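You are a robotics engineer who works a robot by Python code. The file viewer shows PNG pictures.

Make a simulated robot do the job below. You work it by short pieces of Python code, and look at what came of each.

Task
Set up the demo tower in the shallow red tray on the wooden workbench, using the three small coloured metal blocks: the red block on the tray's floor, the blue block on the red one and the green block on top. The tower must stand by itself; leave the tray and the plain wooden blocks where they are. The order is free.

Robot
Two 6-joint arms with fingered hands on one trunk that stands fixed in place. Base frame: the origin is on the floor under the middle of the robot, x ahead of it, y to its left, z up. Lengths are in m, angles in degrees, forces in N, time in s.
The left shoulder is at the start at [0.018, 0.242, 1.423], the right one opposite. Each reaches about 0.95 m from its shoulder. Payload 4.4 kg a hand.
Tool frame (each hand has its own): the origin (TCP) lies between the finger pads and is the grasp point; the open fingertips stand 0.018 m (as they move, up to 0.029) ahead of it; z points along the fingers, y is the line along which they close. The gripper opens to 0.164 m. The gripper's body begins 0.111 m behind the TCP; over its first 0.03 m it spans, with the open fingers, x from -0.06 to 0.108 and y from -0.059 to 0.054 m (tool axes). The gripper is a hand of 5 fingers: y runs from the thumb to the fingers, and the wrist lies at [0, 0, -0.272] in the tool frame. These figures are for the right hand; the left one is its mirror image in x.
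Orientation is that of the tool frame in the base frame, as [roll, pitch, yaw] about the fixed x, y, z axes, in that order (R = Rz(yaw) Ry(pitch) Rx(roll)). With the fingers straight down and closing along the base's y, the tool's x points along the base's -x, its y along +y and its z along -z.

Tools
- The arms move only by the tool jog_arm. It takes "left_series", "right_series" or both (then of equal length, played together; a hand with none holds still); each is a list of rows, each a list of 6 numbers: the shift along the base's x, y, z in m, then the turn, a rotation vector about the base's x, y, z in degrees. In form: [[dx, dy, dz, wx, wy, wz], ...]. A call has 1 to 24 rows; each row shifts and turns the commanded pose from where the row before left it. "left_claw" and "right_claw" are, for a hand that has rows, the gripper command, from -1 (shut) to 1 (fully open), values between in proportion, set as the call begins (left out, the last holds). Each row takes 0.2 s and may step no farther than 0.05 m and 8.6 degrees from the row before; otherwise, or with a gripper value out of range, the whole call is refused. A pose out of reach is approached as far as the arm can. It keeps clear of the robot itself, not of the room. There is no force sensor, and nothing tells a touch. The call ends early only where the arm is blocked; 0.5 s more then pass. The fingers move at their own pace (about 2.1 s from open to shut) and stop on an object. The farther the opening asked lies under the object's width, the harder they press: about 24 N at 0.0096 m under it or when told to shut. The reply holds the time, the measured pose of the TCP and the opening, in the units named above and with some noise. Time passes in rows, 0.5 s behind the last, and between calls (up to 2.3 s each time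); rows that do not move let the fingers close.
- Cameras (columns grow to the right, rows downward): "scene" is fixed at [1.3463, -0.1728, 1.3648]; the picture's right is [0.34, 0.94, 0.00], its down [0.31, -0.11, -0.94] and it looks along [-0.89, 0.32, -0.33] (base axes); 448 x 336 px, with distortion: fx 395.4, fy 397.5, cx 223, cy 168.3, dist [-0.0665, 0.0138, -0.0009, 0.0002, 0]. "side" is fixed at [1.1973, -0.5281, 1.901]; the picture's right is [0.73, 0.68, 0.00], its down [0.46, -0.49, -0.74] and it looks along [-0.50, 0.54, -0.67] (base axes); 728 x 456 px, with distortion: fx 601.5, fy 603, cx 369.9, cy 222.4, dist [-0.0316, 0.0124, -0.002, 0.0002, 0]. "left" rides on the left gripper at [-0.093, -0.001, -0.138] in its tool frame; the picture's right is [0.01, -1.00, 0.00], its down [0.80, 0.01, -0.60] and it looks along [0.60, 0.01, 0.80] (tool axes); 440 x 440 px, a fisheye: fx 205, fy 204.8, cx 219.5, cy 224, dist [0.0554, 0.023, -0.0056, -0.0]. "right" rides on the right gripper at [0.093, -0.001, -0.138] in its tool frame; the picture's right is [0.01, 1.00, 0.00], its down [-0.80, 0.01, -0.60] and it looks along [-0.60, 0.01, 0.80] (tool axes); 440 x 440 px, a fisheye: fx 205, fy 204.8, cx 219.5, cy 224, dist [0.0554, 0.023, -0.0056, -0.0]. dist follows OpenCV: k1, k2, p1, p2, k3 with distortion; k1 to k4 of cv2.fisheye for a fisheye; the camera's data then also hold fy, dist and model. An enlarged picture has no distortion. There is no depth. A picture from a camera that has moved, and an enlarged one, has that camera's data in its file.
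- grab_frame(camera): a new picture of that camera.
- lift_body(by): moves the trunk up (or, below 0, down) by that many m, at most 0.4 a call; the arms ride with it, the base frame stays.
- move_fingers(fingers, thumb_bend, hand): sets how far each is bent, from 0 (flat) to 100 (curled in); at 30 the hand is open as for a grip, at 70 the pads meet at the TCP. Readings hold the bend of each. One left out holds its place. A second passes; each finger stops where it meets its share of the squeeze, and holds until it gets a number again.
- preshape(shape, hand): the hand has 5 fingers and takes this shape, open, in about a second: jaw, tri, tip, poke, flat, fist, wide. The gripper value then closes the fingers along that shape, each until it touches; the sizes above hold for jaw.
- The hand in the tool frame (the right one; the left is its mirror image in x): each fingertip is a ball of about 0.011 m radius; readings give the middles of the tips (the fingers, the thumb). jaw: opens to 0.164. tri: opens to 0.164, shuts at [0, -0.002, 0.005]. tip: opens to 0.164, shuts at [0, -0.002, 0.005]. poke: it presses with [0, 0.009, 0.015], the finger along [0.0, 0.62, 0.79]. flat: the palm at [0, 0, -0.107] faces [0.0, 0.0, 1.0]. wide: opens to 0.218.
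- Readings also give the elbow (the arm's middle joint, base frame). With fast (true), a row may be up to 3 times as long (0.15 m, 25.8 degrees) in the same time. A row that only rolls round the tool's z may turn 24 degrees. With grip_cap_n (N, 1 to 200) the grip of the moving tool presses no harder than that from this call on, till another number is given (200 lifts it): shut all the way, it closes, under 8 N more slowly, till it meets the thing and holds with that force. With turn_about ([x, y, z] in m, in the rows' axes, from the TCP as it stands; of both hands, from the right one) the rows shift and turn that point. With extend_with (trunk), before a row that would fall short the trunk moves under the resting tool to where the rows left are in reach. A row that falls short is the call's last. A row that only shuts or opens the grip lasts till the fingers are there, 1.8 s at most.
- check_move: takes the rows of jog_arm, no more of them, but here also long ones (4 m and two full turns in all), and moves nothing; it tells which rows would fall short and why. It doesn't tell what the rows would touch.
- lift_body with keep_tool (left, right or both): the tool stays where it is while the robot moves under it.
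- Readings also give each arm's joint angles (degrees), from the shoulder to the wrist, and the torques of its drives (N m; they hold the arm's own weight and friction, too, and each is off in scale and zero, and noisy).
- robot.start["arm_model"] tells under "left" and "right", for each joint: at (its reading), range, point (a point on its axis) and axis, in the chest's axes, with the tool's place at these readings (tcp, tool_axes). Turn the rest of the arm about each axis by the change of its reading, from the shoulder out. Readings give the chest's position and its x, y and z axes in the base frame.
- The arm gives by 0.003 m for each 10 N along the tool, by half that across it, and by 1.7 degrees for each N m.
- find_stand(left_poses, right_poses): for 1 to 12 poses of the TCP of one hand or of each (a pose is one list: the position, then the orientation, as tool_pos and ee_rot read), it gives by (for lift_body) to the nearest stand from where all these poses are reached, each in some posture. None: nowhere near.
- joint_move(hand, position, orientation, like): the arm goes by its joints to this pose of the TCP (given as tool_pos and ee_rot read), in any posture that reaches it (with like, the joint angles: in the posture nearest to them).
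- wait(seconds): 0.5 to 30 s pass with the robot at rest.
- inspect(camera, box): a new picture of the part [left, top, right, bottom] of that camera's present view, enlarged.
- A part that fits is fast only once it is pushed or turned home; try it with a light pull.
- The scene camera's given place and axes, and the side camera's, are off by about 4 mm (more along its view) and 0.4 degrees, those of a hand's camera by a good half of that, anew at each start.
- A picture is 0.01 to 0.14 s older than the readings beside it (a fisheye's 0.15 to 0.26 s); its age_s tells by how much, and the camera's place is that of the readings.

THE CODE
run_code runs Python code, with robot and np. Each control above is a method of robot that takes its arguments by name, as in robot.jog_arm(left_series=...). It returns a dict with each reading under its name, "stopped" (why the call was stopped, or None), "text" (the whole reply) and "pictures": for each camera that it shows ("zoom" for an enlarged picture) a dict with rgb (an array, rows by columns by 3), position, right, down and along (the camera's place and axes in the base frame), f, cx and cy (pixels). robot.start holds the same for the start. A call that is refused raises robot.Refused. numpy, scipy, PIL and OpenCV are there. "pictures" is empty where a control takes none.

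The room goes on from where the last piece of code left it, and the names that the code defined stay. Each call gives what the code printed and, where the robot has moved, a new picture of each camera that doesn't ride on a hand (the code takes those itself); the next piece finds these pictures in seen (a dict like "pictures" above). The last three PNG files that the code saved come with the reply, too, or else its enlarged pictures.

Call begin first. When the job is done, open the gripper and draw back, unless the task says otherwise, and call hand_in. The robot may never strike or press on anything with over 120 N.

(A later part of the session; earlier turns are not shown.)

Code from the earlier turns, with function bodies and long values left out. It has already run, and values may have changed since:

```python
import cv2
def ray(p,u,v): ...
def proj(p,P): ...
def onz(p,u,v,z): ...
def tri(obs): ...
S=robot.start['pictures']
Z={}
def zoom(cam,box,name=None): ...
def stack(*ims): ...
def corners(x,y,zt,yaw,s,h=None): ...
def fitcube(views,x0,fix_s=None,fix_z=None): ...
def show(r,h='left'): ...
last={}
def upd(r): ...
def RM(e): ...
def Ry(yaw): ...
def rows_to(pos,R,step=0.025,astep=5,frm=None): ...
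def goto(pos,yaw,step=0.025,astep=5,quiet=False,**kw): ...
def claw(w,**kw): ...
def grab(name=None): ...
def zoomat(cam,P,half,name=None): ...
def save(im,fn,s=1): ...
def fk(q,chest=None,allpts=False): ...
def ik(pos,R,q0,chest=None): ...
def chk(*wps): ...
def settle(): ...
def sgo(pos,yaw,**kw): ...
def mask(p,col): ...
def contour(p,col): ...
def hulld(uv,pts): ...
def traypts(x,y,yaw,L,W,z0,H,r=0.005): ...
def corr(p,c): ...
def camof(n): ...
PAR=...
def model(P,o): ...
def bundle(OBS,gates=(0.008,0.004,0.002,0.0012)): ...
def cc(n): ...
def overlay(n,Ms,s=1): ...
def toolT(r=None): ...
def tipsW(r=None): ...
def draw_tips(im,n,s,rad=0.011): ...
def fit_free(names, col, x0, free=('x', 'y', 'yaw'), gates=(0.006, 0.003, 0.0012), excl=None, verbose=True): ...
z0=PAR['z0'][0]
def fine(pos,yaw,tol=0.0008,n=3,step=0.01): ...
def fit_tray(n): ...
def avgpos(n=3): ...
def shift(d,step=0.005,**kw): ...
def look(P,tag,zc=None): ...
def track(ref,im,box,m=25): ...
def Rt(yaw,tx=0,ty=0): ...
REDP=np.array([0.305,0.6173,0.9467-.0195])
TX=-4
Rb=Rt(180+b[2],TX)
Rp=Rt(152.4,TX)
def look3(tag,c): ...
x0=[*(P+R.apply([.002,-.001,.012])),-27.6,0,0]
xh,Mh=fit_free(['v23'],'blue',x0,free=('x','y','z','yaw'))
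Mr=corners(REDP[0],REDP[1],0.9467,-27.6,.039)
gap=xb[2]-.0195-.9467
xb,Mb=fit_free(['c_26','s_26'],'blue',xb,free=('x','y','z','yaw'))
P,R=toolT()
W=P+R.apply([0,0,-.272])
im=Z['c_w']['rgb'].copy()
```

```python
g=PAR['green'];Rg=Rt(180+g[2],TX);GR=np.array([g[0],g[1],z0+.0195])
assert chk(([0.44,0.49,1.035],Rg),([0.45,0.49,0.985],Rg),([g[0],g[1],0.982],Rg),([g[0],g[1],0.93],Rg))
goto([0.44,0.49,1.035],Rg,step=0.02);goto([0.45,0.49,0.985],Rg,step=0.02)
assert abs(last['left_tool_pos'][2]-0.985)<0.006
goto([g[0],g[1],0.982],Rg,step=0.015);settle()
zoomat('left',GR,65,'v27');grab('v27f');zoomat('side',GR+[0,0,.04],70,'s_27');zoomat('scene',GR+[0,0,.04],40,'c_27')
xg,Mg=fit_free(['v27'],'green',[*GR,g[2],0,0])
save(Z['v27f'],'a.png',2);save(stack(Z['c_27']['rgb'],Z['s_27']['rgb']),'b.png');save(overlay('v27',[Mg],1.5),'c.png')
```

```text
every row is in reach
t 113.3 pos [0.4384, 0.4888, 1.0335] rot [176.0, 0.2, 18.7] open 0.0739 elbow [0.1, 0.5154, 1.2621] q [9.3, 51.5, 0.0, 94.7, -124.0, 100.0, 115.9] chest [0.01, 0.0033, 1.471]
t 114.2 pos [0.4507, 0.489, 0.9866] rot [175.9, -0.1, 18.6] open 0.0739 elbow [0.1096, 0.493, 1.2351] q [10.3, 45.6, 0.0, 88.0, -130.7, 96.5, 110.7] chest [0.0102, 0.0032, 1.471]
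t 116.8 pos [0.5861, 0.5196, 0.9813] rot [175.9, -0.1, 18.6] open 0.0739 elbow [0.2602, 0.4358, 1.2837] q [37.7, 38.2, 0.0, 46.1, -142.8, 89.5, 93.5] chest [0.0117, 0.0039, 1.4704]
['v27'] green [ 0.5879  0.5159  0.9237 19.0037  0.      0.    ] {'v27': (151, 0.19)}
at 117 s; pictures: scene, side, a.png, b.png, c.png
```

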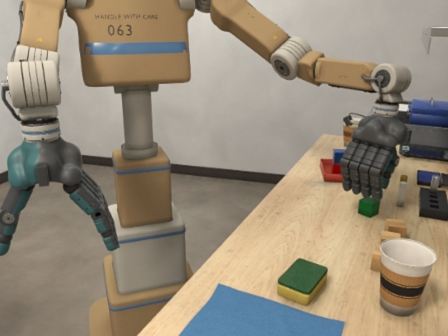

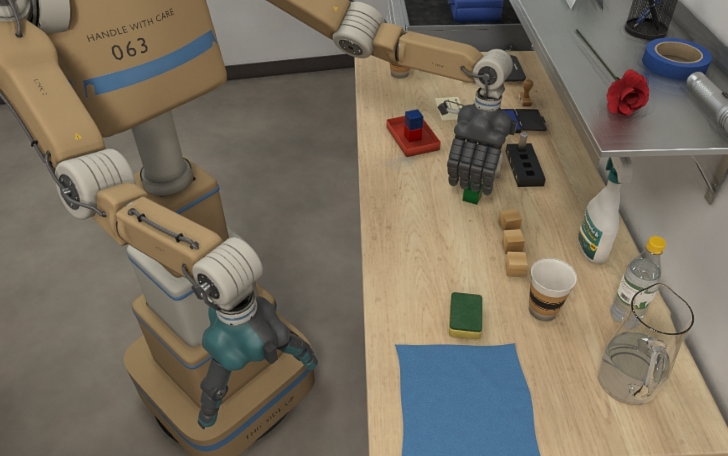

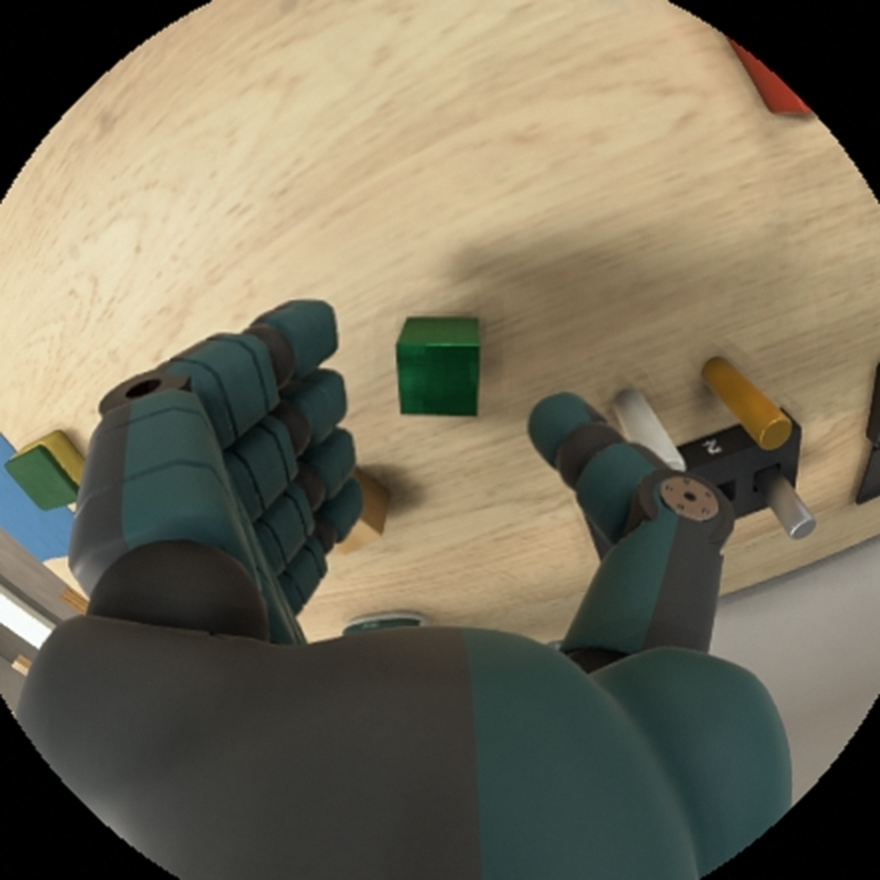

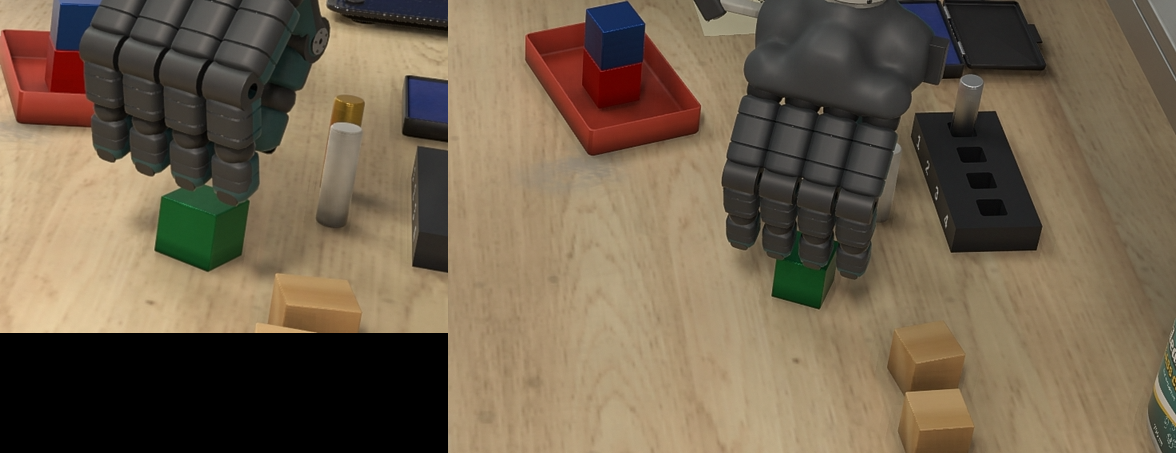

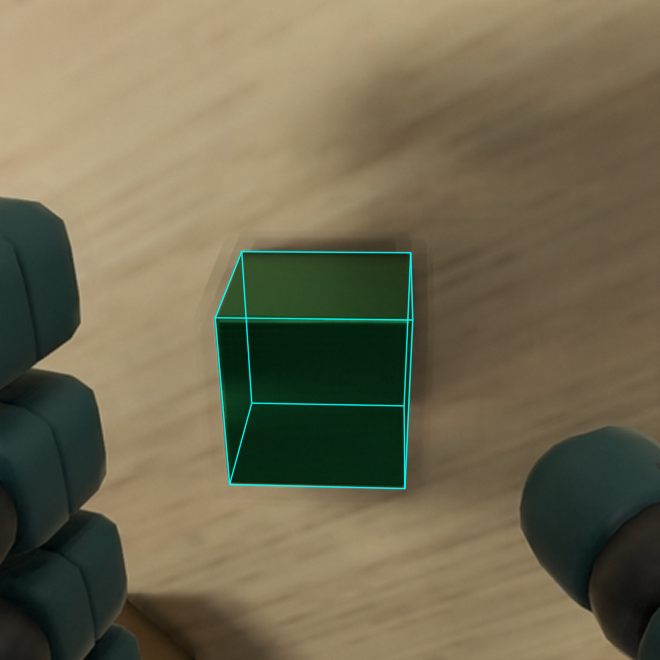

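```python
peg=onz(cc('v27f'),630/2,404/2,z0);print('peg',peg,'in tool',Rg.inv().apply(np.r_[peg[:2],0.968]-[xg[0],xg[1],0.936]).round(3))
claw(0.064)
goto([0.5872,0.5165,0.958],Rg,step=0.008);settle()
zoomat('left',GR,70,'v28');xg,Mg=fit_free(['v28'],'green',xg)
P,R=toolT();print(R.inv().apply(xg[:3]-P).round(4))
fine(np.array([xg[0],xg[1],0.936]),Rt(180+xg[3],TX),tol=0.0014,n=2,step=0.006)
zoomat('left',GR,75,'v29');xg,Mg=fit_free(['v29'],'green',xg,free=('x','y','z','yaw'))
P,R=toolT();bt=R.inv().apply(xg[:3]-P);print('block in tool',bt.round(4))
grab('v29f');zoomat('scene',GR+[0,0,.03],40,'c_29')
save(Z['v29f'],'a.png',2);save(Z['c_29'],'b.png',2)
```

```text
peg [0.5793089  0.63472701 0.90418192] in tool [ 0.03  -0.113 -0.04 ]
open 0.0637 [[-0.0432, 0.0433, 0.0068], [-0.0136, 0.0428, 0.007], [0.0134, 0.0432, 0.0073], [0.0429, 0.0428, 0.0067], [0.0, -0.0454, 0.0027]] None
t 119.9 pos [0.5855, 0.5166, 0.9576] rot [176.0, 0.0, 19.1] open 0.0645 elbow [0.2606, 0.424, 1.2803] q [38.1, 36.9, 0.0, 42.2, -143.8, 86.2, 92.6] chest [0.012, 0.0039, 1.4704]
['v28'] green [ 0.5873  0.517   0.9237 19.1341  0.      0.    ] {'v28': (154, 0.18)}
[ 0.0016 -0.002   0.0341]
fine 2 err mm [1.  1.6 0. ] pos [0.5883, 0.5186, 0.936] rot [175.9, 0.1, 19.0] open 0.0645 tau [22.74, 15.28, 0.56, 9.1, 0.37, -0.16, -0.14]
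['v29'] green [ 0.5892  0.5178  0.921  18.883   0.      0.    ] {'v29': (161, 0.11)}
block in tool [ 0.0006 -0.      0.015 ]
at 124 s; pictures: scene, side, a.png, b.png
```

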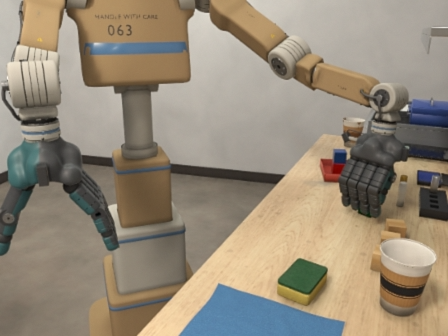

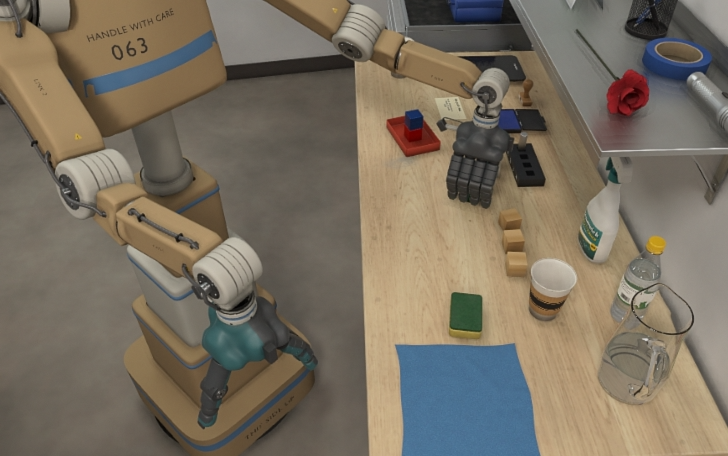

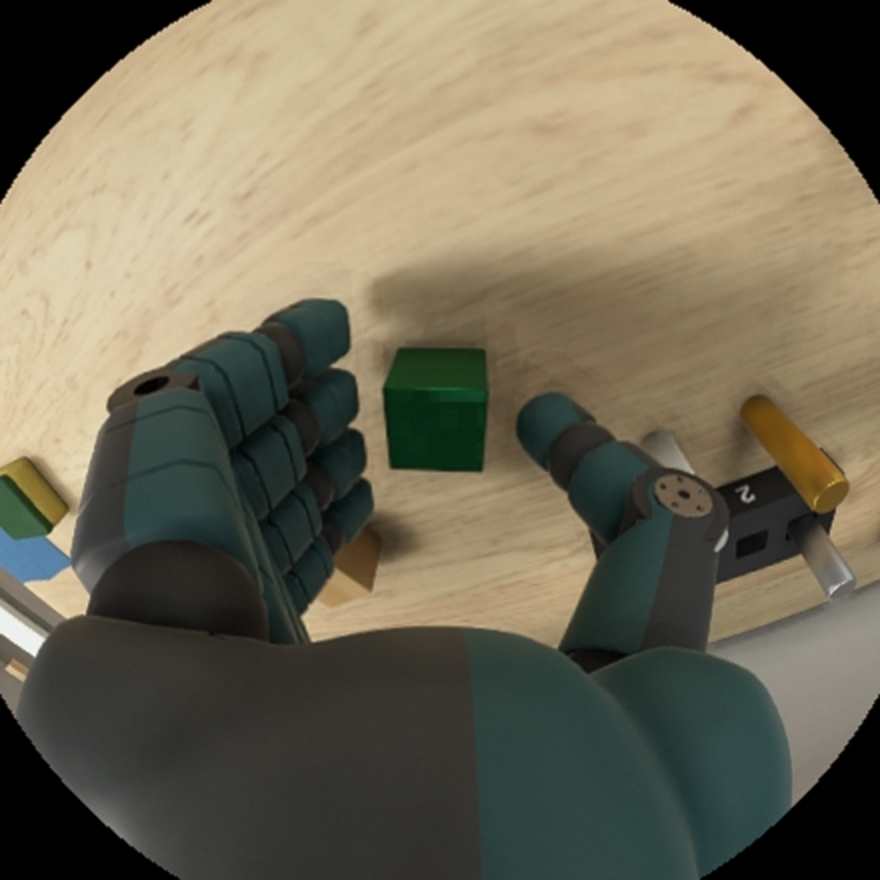

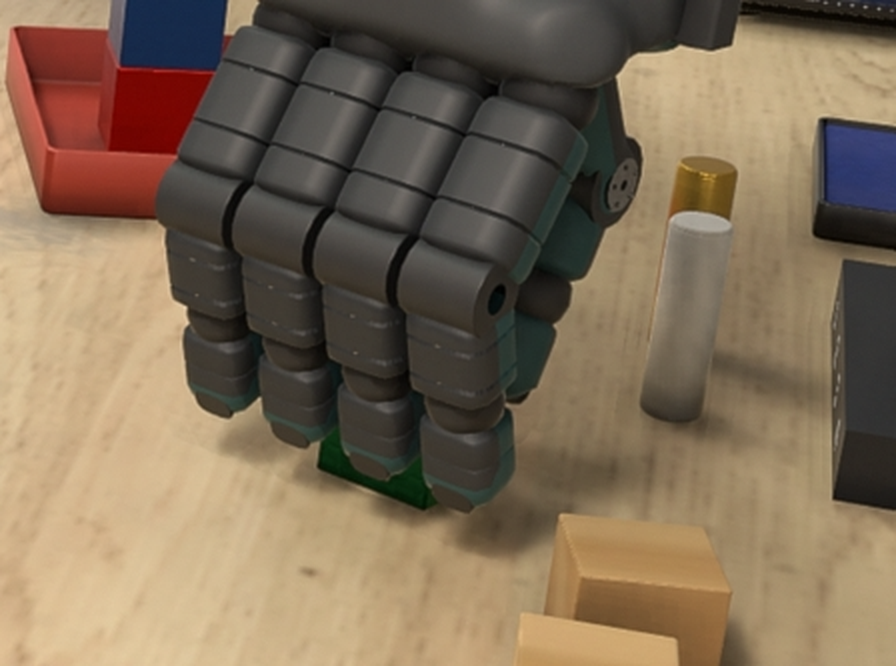

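```python
claw(0.05);claw(0.027);settle()
assert 0.033<last['left_opening']<0.041
shift([0,0,0.03],step=0.006);settle()
assert 0.033<last['left_opening']<0.041
assert chk(([0.45,0.49,0.97],Rg),([0.44,0.49,1.055],Rg),([0.305,0.617,1.055],Rp),([0.305,0.617,1.01],Rp))
goto([0.45,0.49,0.97],Rg,step=0.015);goto([0.44,0.49,1.055],Rg,step=0.015);settle()
P,R=toolT();zoomat('left',P-[0,0,.013],75,'v30');zoomat('scene',P-[0,0,.013],32,'c_30')
xg,Mg=fit_free(['v30'],'green',[*(P+R.apply([.001,0,.014])),19,0,0],free=('x','y','z','yaw'))
print('block in tool',R.inv().apply(xg[:3]-P).round(4))
save(overlay('v30',[Mg],1.5),'a.png');save(Z['c_30'],'b.png',1.5)
```

```text
open 0.0492 [[-0.0434, 0.0363, 0.0058], [-0.0142, 0.0359, 0.0065], [0.0142, 0.0365, 0.0064], [0.0434, 0.0356, 0.0053], [0.0002, -0.0382, 0.0024]] None
open 0.0357 [[-0.0425, 0.0293, 0.0057], [-0.0146, 0.0297, 0.0058], [0.014, 0.0293, 0.0058], [0.0424, 0.0286, 0.0059], [0.0003, -0.0311, 0.0033]] None
shift None [0.5871, 0.517, 0.9675] [175.9, 0.0, 19.0] 0.0356
every row is in reach
t 131.6 pos [0.4491, 0.4916, 0.9677] rot [176.3, -0.1, 19.0] open 0.0356 elbow [0.1092, 0.4845, 1.2263] q [9.9, 44.0, 0.0, 86.1, -132.8, 94.9, 109.5] chest [0.0085, 0.003, 1.4725]
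t 133.2 pos [0.4412, 0.4884, 1.0545] rot [175.8, 0.1, 18.9] open 0.0356 elbow [0.1028, 0.5258, 1.275] q [10.1, 53.8, 0.0, 96.2, -121.4, 101.0, 117.9] chest [0.0085, 0.0031, 1.4725]
['v30'] green [ 0.4399  0.4874  1.0413 18.6453  0.      0.    ] {'v30': (164, 0.29)}
block in tool [-0.0014 -0.0008  0.0128]
at 134 s; pictures: scene, side, a.png, b.png
```

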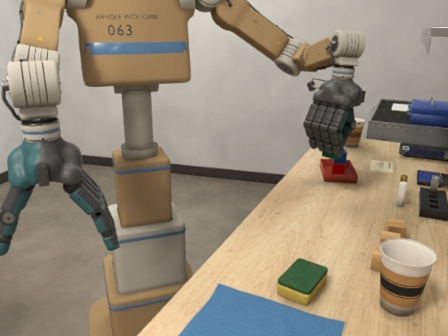

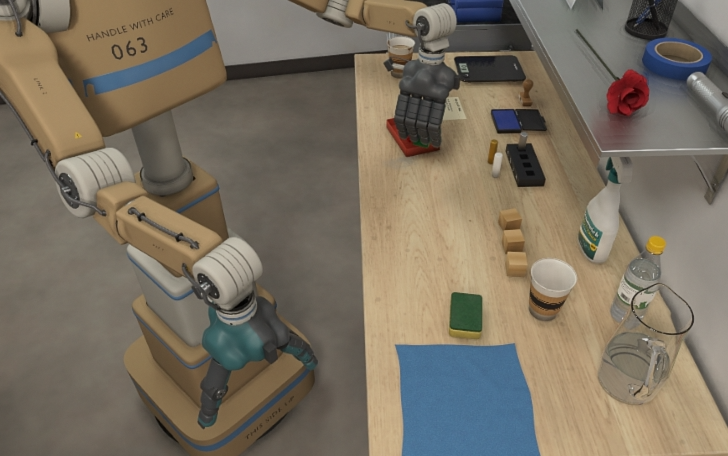

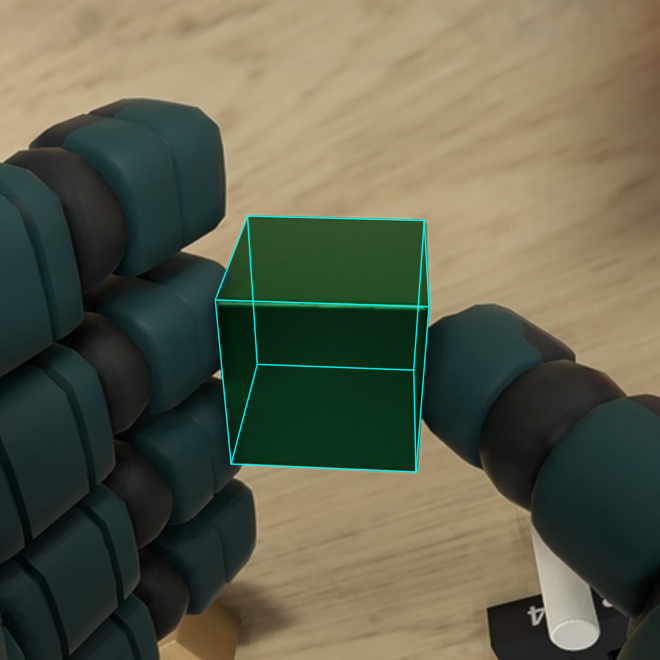

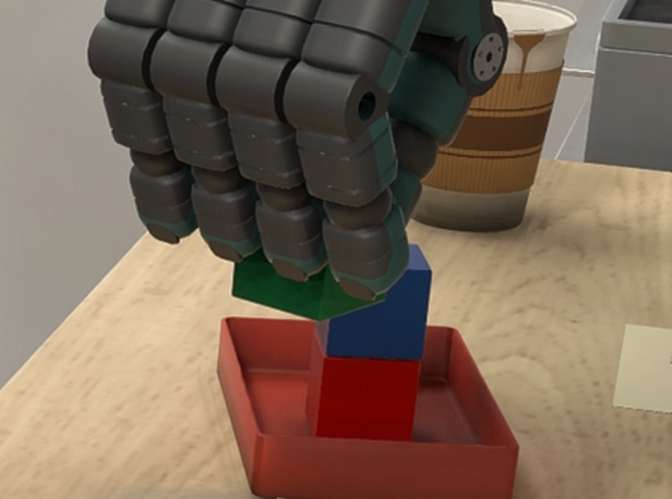

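```python
goto([0.305,0.6175,1.055],Rp,step=0.015,astep=4);settle()
fine(np.array([0.3052,0.6178,1.033]),Rp,tol=0.0014,n=2,step=0.006)
look3('31',[.305,.617,.995]);P,R=toolT()
x0=[*(P+R.apply([.0,-.001,.013])),-27.6,0,0]
xg,Mg=fit_free(['c_31','s_31'],'green',x0,free=('x','y','z','yaw','rx','ry'))
xb,Mb=fit_free(['c_31','s_31'],'blue',[.3055,.6177,.9676,-27.6,0,0],free=('x','y','z','yaw'))
save(Z['v31'],'a.png',1.5);save(overlay('c_31',[Mg,Mb],2.5),'b.png');save(overlay('s_31',[Mg,Mb],1.5),'c.png')
```

```text
t 137.4 pos [0.3039, 0.6184, 1.0554] rot [175.9, -0.1, -27.9] open 0.0356 elbow [-0.0028, 0.5938, 1.4326] q [-19.0, 83.9, 0.0, 94.3, -93.0, 74.0, 59.8] chest [0.0084, 0.0048, 1.4715]
fine 2 err mm [ 1.1 -0.6 -0.7] pos [0.3063, 0.6172, 1.0323] rot [175.7, 0.0, -27.8] open 0.0356 tau [7.68, 21.87, 0.73, 3.13, 0.3, 0.05, -0.2]
['c_31', 's_31'] green [  0.3052   0.6177   1.0212 -25.9731  -0.7837  -0.1556] {'c_31': (187, 0.34), 's_31': (172, 0.26)}
['c_31', 's_31'] blue [  0.3056   0.6177   0.9676 -28.2406   0.       0.    ] {'c_31': (189, 0.27), 's_31': (171, 0.25)}
at 141 s; pictures: scene, side, a.png, b.png, c.png
```

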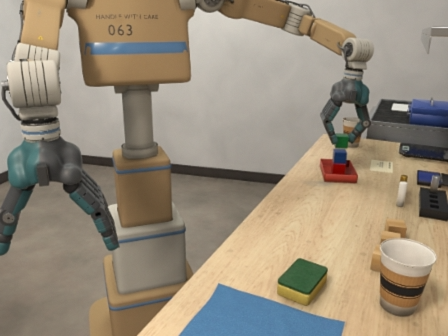

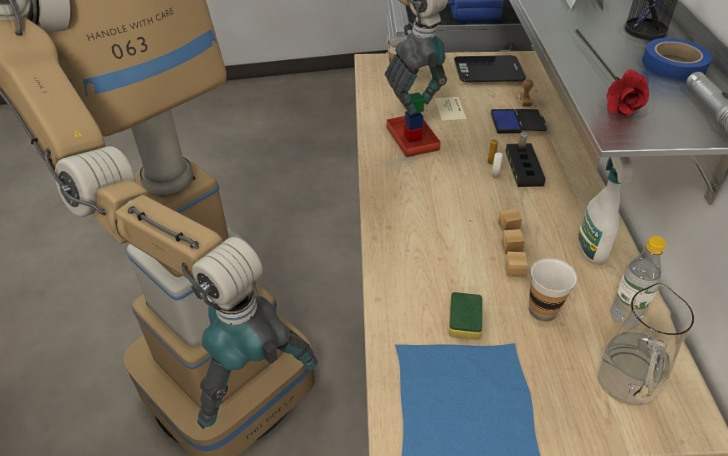

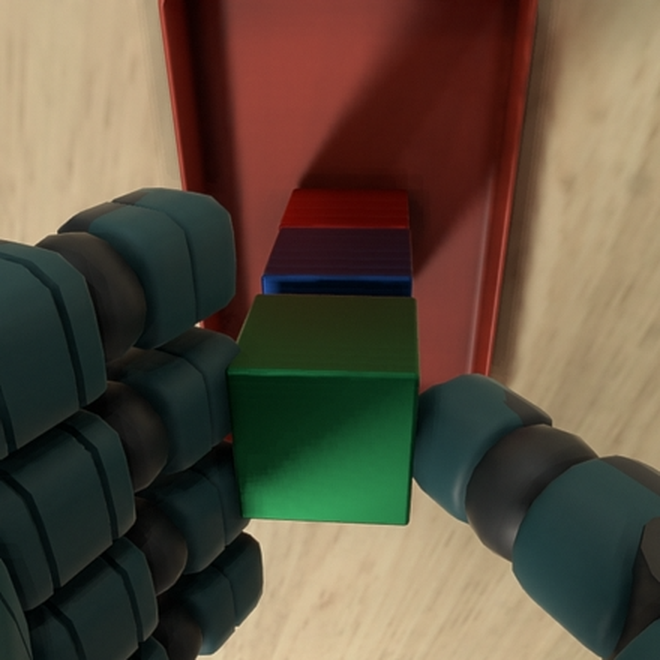

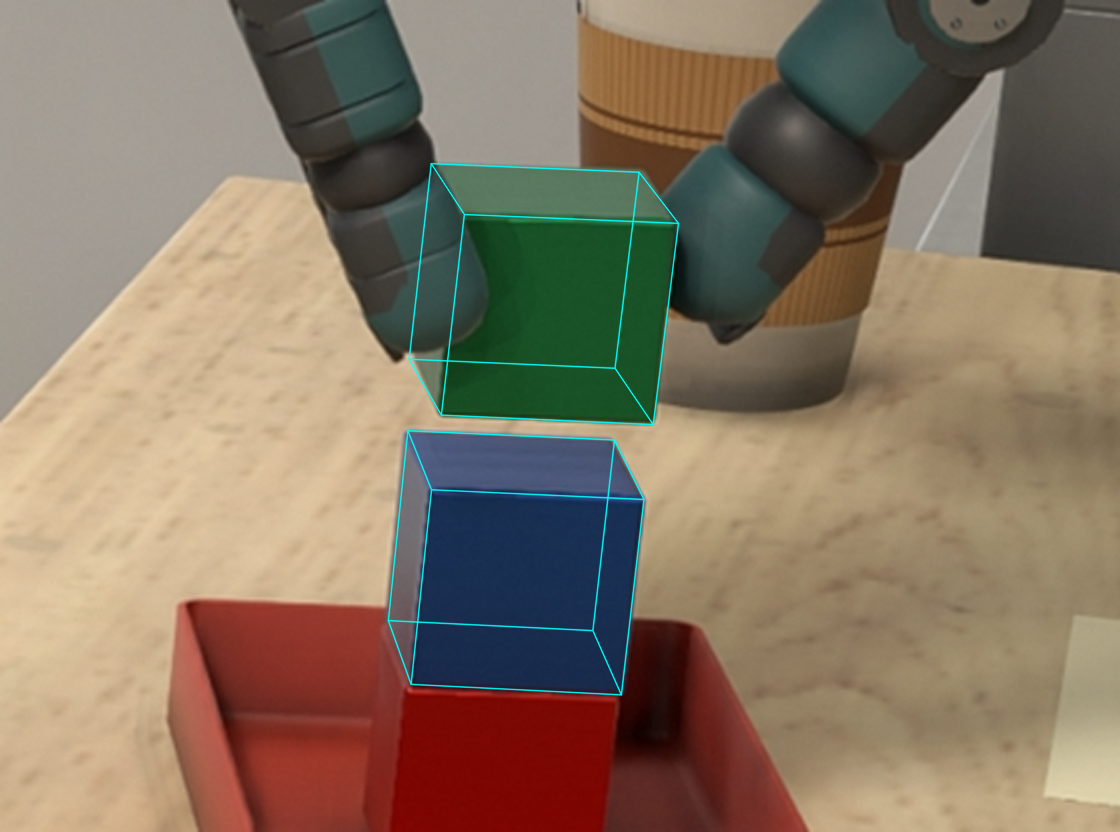

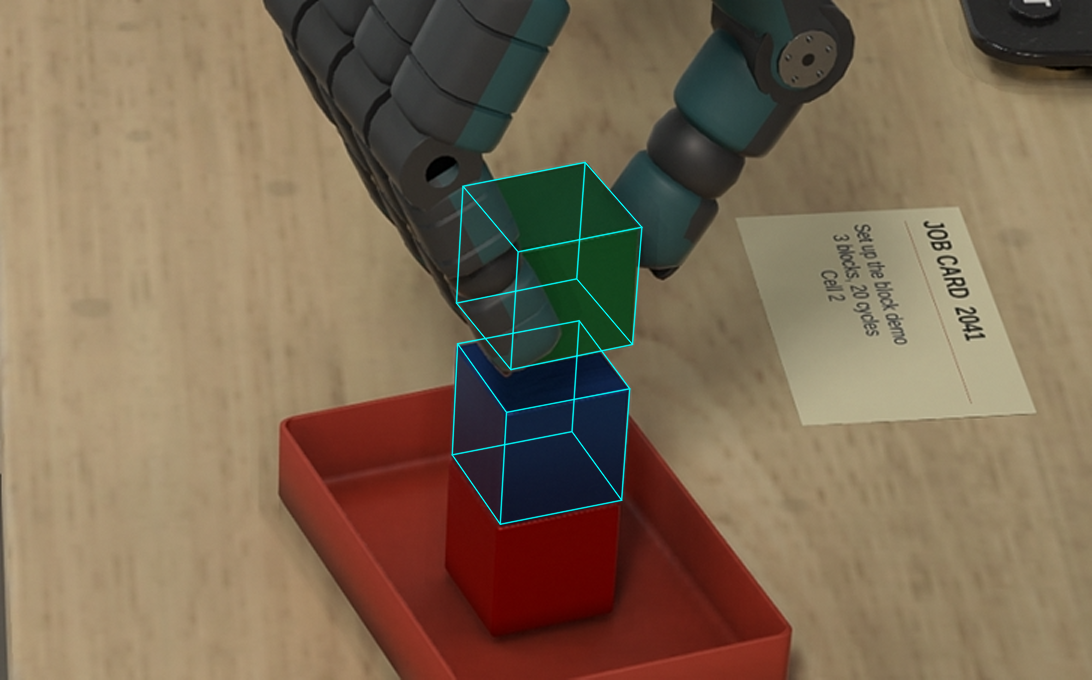

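```python
def meas(xg,dz):
    zoomat('scene',[.305,.617,.99],24,'c_32');zoomat('side',[.305,.617,.99],36,'s_32')
    x,M=fit_free(['c_32','s_32'],'green',xg+[0,0,dz,0,0,0],free=('x','y','z','yaw'))
    gap=x[2]-.9676-.039;print('gap mm',round(gap*1000,1),last['left_tool_pos'],last['left_joint torques']);return x,gap
shift([0,0,-0.010],step=0.003);settle();xg,gap=meas(xg,-.010)
d=np.r_[np.array([.3053,.6175])-xg[:2],0]
if np.linalg.norm(d)<0.001: d*=0
shift(d+[0,0,-(gap-0.0012)],step=0.0015);settle();xg,gap=meas(xg,-(gap-.0012))
shift([0,0,-(max(gap,0)+0.0007)],step=0.001);settle();xg,gap=meas(xg,-gap)
zoomat('left',[.305,.617,.99],80,'v32')
save(Z['v32'],'a.png',1.5);save(Z['c_32'],'b.png',2.5);save(Z['s_32'],'c.png',1.5)
```

```text
shift None [0.3039, 0.6179, 1.0237] [175.7, 0.0, -27.8] 0.0356
['c_32', 's_32'] green [  0.3046   0.6183   1.0117 -26.1479  -0.7837  -0.1556] {'c_32': (187, 0.34), 's_32': (170, 0.32)}
gap mm 5.1 [0.304, 0.6179, 1.0238] [7.16, 21.87, 0.89, 3.39, 0.3, 0.05, -0.17]
shift None [0.3063, 0.617, 1.0198] [175.7, 0.0, -27.8] 0.0356
['c_32', 's_32'] green [  0.3059   0.6177   1.008  -26.5438  -0.7837  -0.1556] {'c_32': (188, 0.36), 's_32': (169, 0.24)}
gap mm 1.4 [0.3063, 0.617, 1.0198] [7.36, 21.79, 0.63, 3.78, 0.3, 0.11, -0.17]
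shift None [0.3065, 0.6151, 1.0189] [175.6, 0.1, -27.8] 0.0351
['c_32', 's_32'] green [  0.3064   0.617    1.0074 -26.9435  -0.7837  -0.1556] {'c_32': (190, 0.35), 's_32': (170, 0.25)}
gap mm 0.8 [0.3065, 0.6152, 1.0189] [7.0, 19.46, 0.79, 3.39, 0.37, -0.16, -0.15]
at 145 s; pictures: scene, side, a.png, b.png, c.png
```

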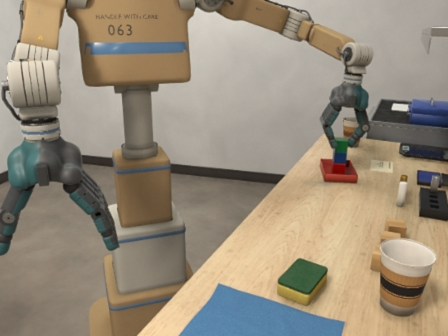

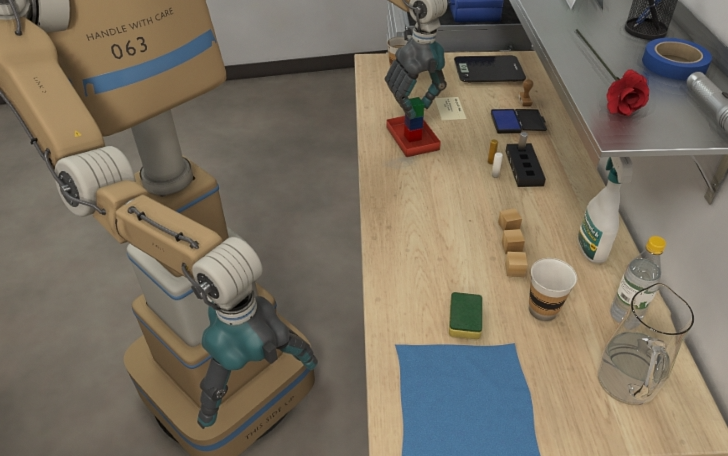

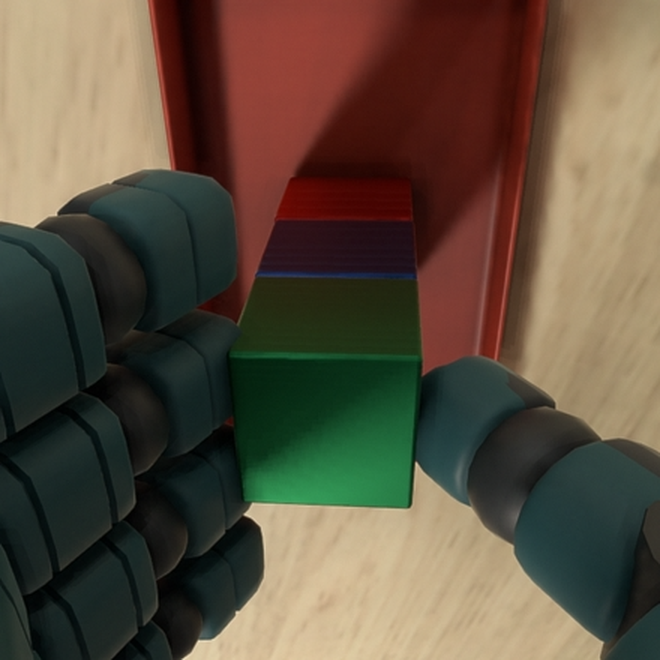

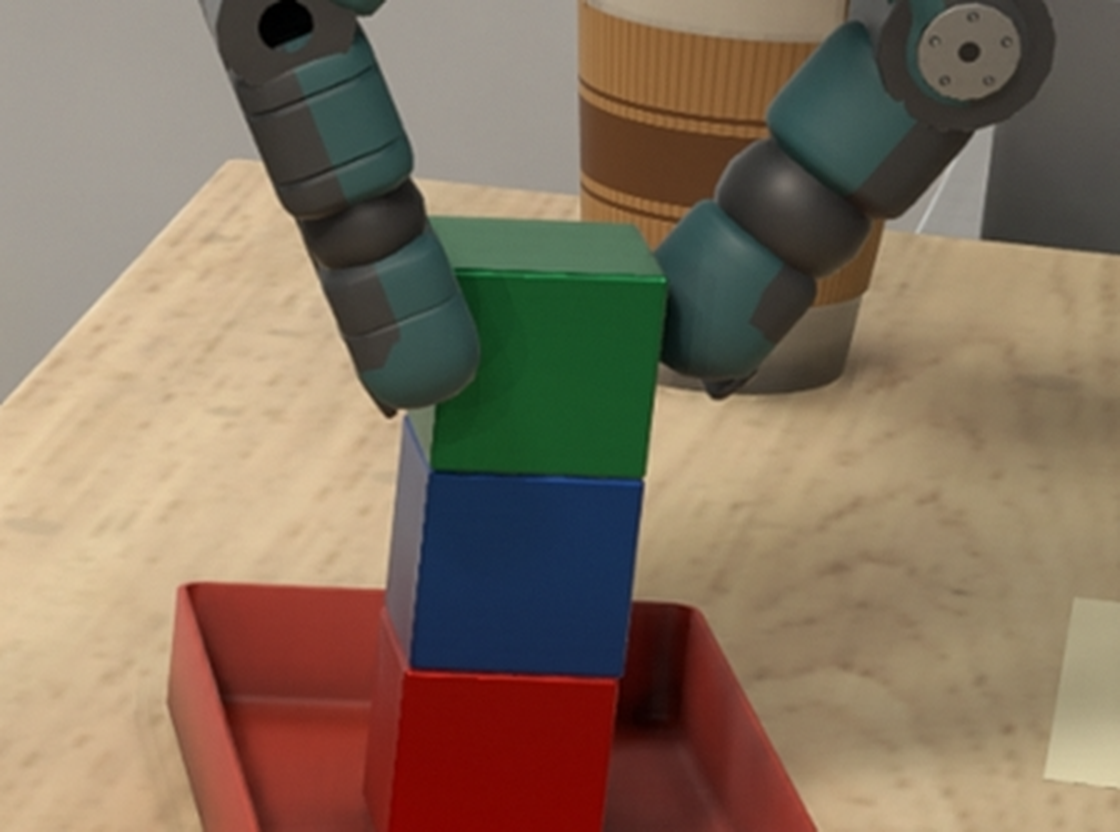

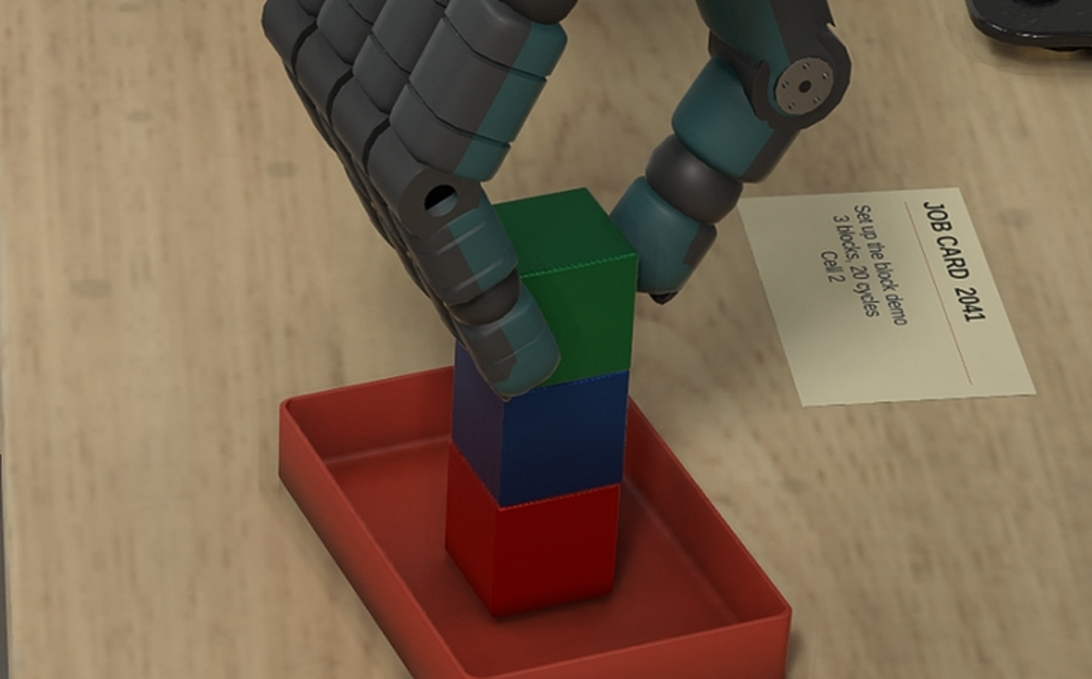

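```python
claw(0.048);claw(0.07);claw(0.11)
P,R=toolT()
assert chk((P+[0,0,.058],R),([0.37,0.46,1.11],Ry(175)),([0.36,0.36,1.11],Ry(180)))
shift([0,0,0.058],step=0.008);settle()
assert last['left_tool_pos'][2]>1.068
goto([0.37,0.46,1.11],175,step=0.02);goto([0.36,0.36,1.11],180,step=0.02,left_claw=1)
upd(robot.wait(seconds=4));show(last)
zoomat('scene',[.305,.617,.965],32,'c_40');zoomat('side',[.305,.617,.965],45,'s_40')
fit_free(['c_40','s_40'],'green',[.306,.617,1.007,-27.5,0,0],free=('x','y','z','yaw'))
fit_free(['c_40','s_40'],'blue',[.3055,.6177,.9676,-27.5,0,0],free=('x','y','z','yaw'))
fit_tray('s_40');print(PAR['tray'])
save(stack(cv2.resize(Z['c_40']['rgb'],None,fx=1.36,fy=1.36),Z['s_40']['rgb']),'a.png')
now=robot.grab_frame(camera='side')['pictures']['side']['rgb']
d=np.abs(cv2.GaussianBlur(now,(3,3),0).astype(int)-cv2.GaussianBlur(S['side']['rgb'],(3,3),0)).max(2)
save(np.clip(d*3,0,255).astype(np.uint8),'b.png',1.5)
```

```text
open 0.0473 [[-0.0433, 0.0349, 0.0069], [-0.0136, 0.0354, 0.0069], [0.0142, 0.0349, 0.0069], [0.0431, 0.0355, 0.0065], [-0.0001, -0.0376, 0.0038]] None
open 0.0685 [[-0.0428, 0.0464, 0.0071], [-0.0137, 0.0458, 0.0069], [0.0135, 0.0459, 0.0066], [0.0426, 0.0458, 0.0062], [0.0003, -0.049, 0.0029]] None
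open 0.1098 [[-0.0428, 0.0665, 0.0069], [-0.0136, 0.0661, 0.0078], [0.0137, 0.0656, 0.0071], [0.0426, 0.0653, 0.0071], [0.0, -0.0687, 0.0028]] None
left hand would fall short: row 4 (row 4: joint 5 at its end (1 is at the shoulder); short by 0.025 m and 1.0 degrees; the last pose is in reach with the trunk moved by -0.25 m; with extend_with the robot looks for a place from which the rows are in reach)
Traceback (most recent call last):
  File "code34", line 4, in <module>
    assert chk((P+[0,0,.058],R),([0.37,0.46,1.11],Ry(175)),([0.36,0.36,1.11],Ry(180)))
           ~~~^^^^^^^^^^^^^^^^^^^^^^^^^^^^^^^^^^^^^^^^^^^^^^^^^^^^^^^^^^^^^^^^^^^^^^^^
AssertionError
at 149 s; pictures: scene, side
```

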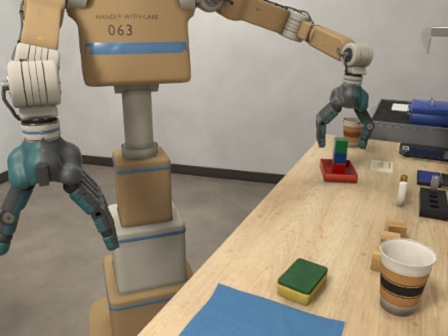

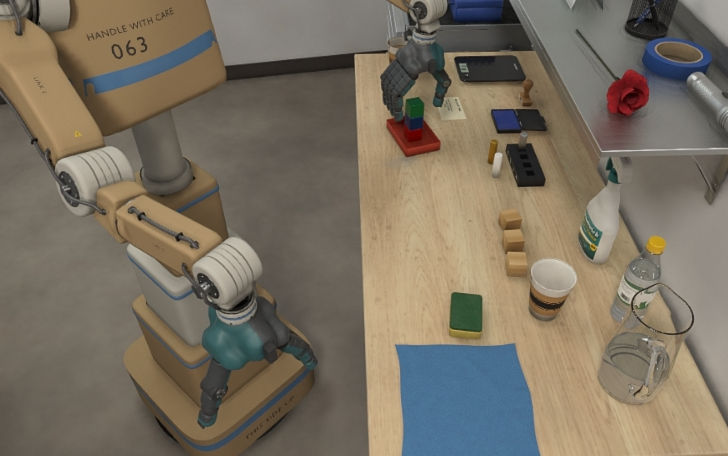

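```python
P,R=toolT()
assert chk((P+[0,0,.058],R),([0.39,0.46,1.12],Ry(175)))
shift([0,0,0.058],step=0.008);settle()
assert last['left_tool_pos'][2]>1.068
goto([0.39,0.46,1.12],175,step=0.02);claw(0.164)
upd(robot.wait(seconds=4));show(last)
zoomat('scene',[.305,.617,.965],32,'c_40');zoomat('side',[.305,.617,.965],45,'s_40')
fit_free(['c_40','s_40'],'green',[.306,.617,1.007,-27.5,0,0],free=('x','y','z','yaw'))
fit_free(['c_40','s_40'],'blue',[.3055,.6177,.9676,-27.5,0,0],free=('x','y','z','yaw'))
fit_tray('s_40');print(PAR['tray'])
save(stack(cv2.resize(Z['c_40']['rgb'],None,fx=1.36,fy=1.36),Z['s_40']['rgb']),'a.png')
now=robot.grab_frame(camera='side')['pictures']['side']['rgb']
d=np.abs(cv2.GaussianBlur(now,(3,3),0).astype(int)-cv2.GaussianBlur(S['side']['rgb'],(3,3),0)).max(2)
save(np.clip(d*3,0,255).astype(np.uint8),'b.png',1.5)
```

```text
every row is in reach
shift None [0.3067, 0.6178, 1.0756] [175.6, 0.1, -27.9] 0.1098
t 154.7 pos [0.3896, 0.461, 1.1202] rot [-179.7, -0.1, -4.6] open 0.1099 elbow [0.077, 0.5578, 1.3199] q [6.1, 63.6, 0.0, 113.7, -112.7, 105.4, 108.9] chest [0.0084, 0.0027, 1.472]
open 0.1639 [[-0.0427, 0.0935, 0.0062], [-0.0138, 0.0936, 0.006], [0.0137, 0.0939, 0.0058], [0.0431, 0.094, 0.0057], [0.0006, -0.0958, 0.0043]] None
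t 159.9 stop None pos [0.3894, 0.461, 1.1203] rot [-179.7, -0.1, -4.6] open 0.1639 bend [30.0, 30.0]
   tips [[-0.0427, 0.0935, 0.0062], [-0.0138, 0.0936, 0.006], [0.0137, 0.0939, 0.0058], [0.0431, 0.094, 0.0057], [0.0003, -0.0959, 0.0028]]
   q [6.1, 63.6, 0.0, 113.7, -112.7, 105.3, 108.9] tau [12.23, 16.66, 0.58, 4.96, 0.2, -0.23, -0.2]
['c_40', 's_40'] green [  0.3062   0.6172   1.0073 -28.1121   0.       0.    ] {'c_40': (213, 0.21), 's_40': (163, 0.13)}
['c_40', 's_40'] blue [  0.3046   0.6213   0.9666 -35.6816   0.       0.    ] {'c_40': (180, 0.37), 's_40': (240, 0.49)}
tray s_40 [  0.3052   0.6172 -27.5574] 201 0.00018
[ 3.05166865e-01  6.17241168e-01 -2.75670715e+01  1.57341438e-01
  1.04258055e-01  2.72920467e-02]
at 160 s; pictures: scene, side, a.png, b.png
```

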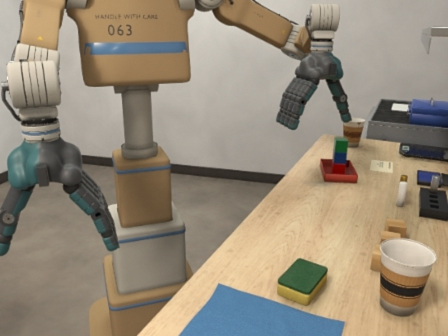

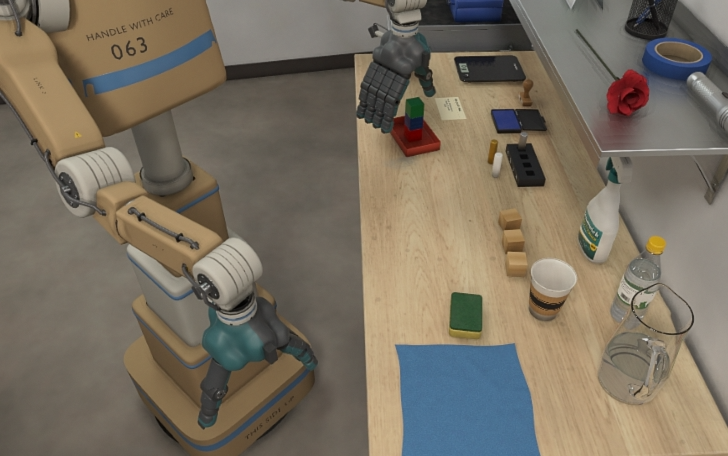

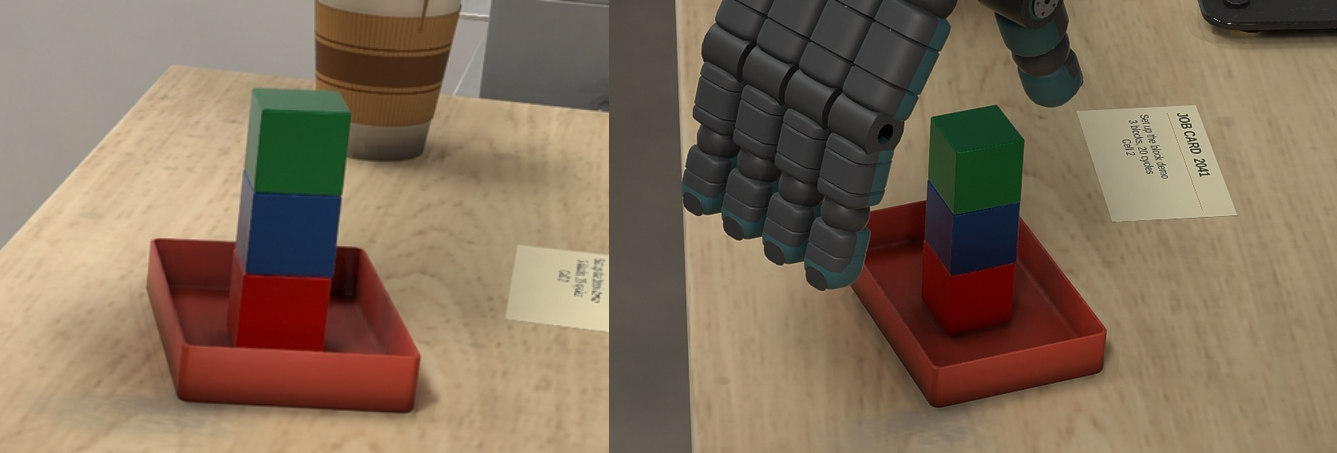

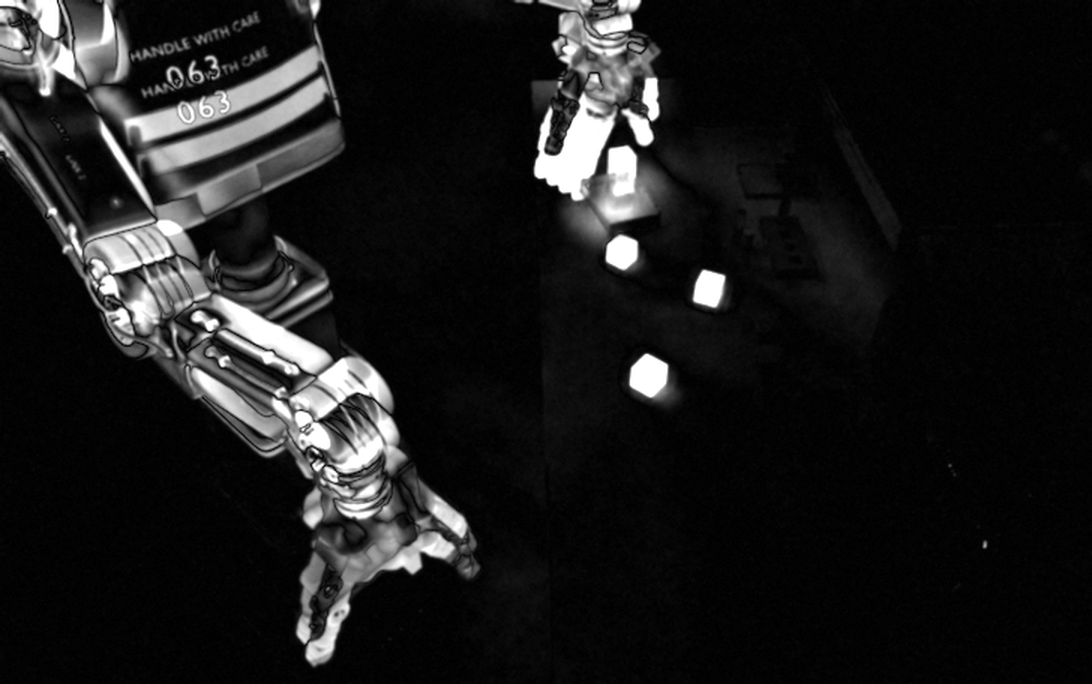

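Request:
hand_in()

```text
Handed in.
```

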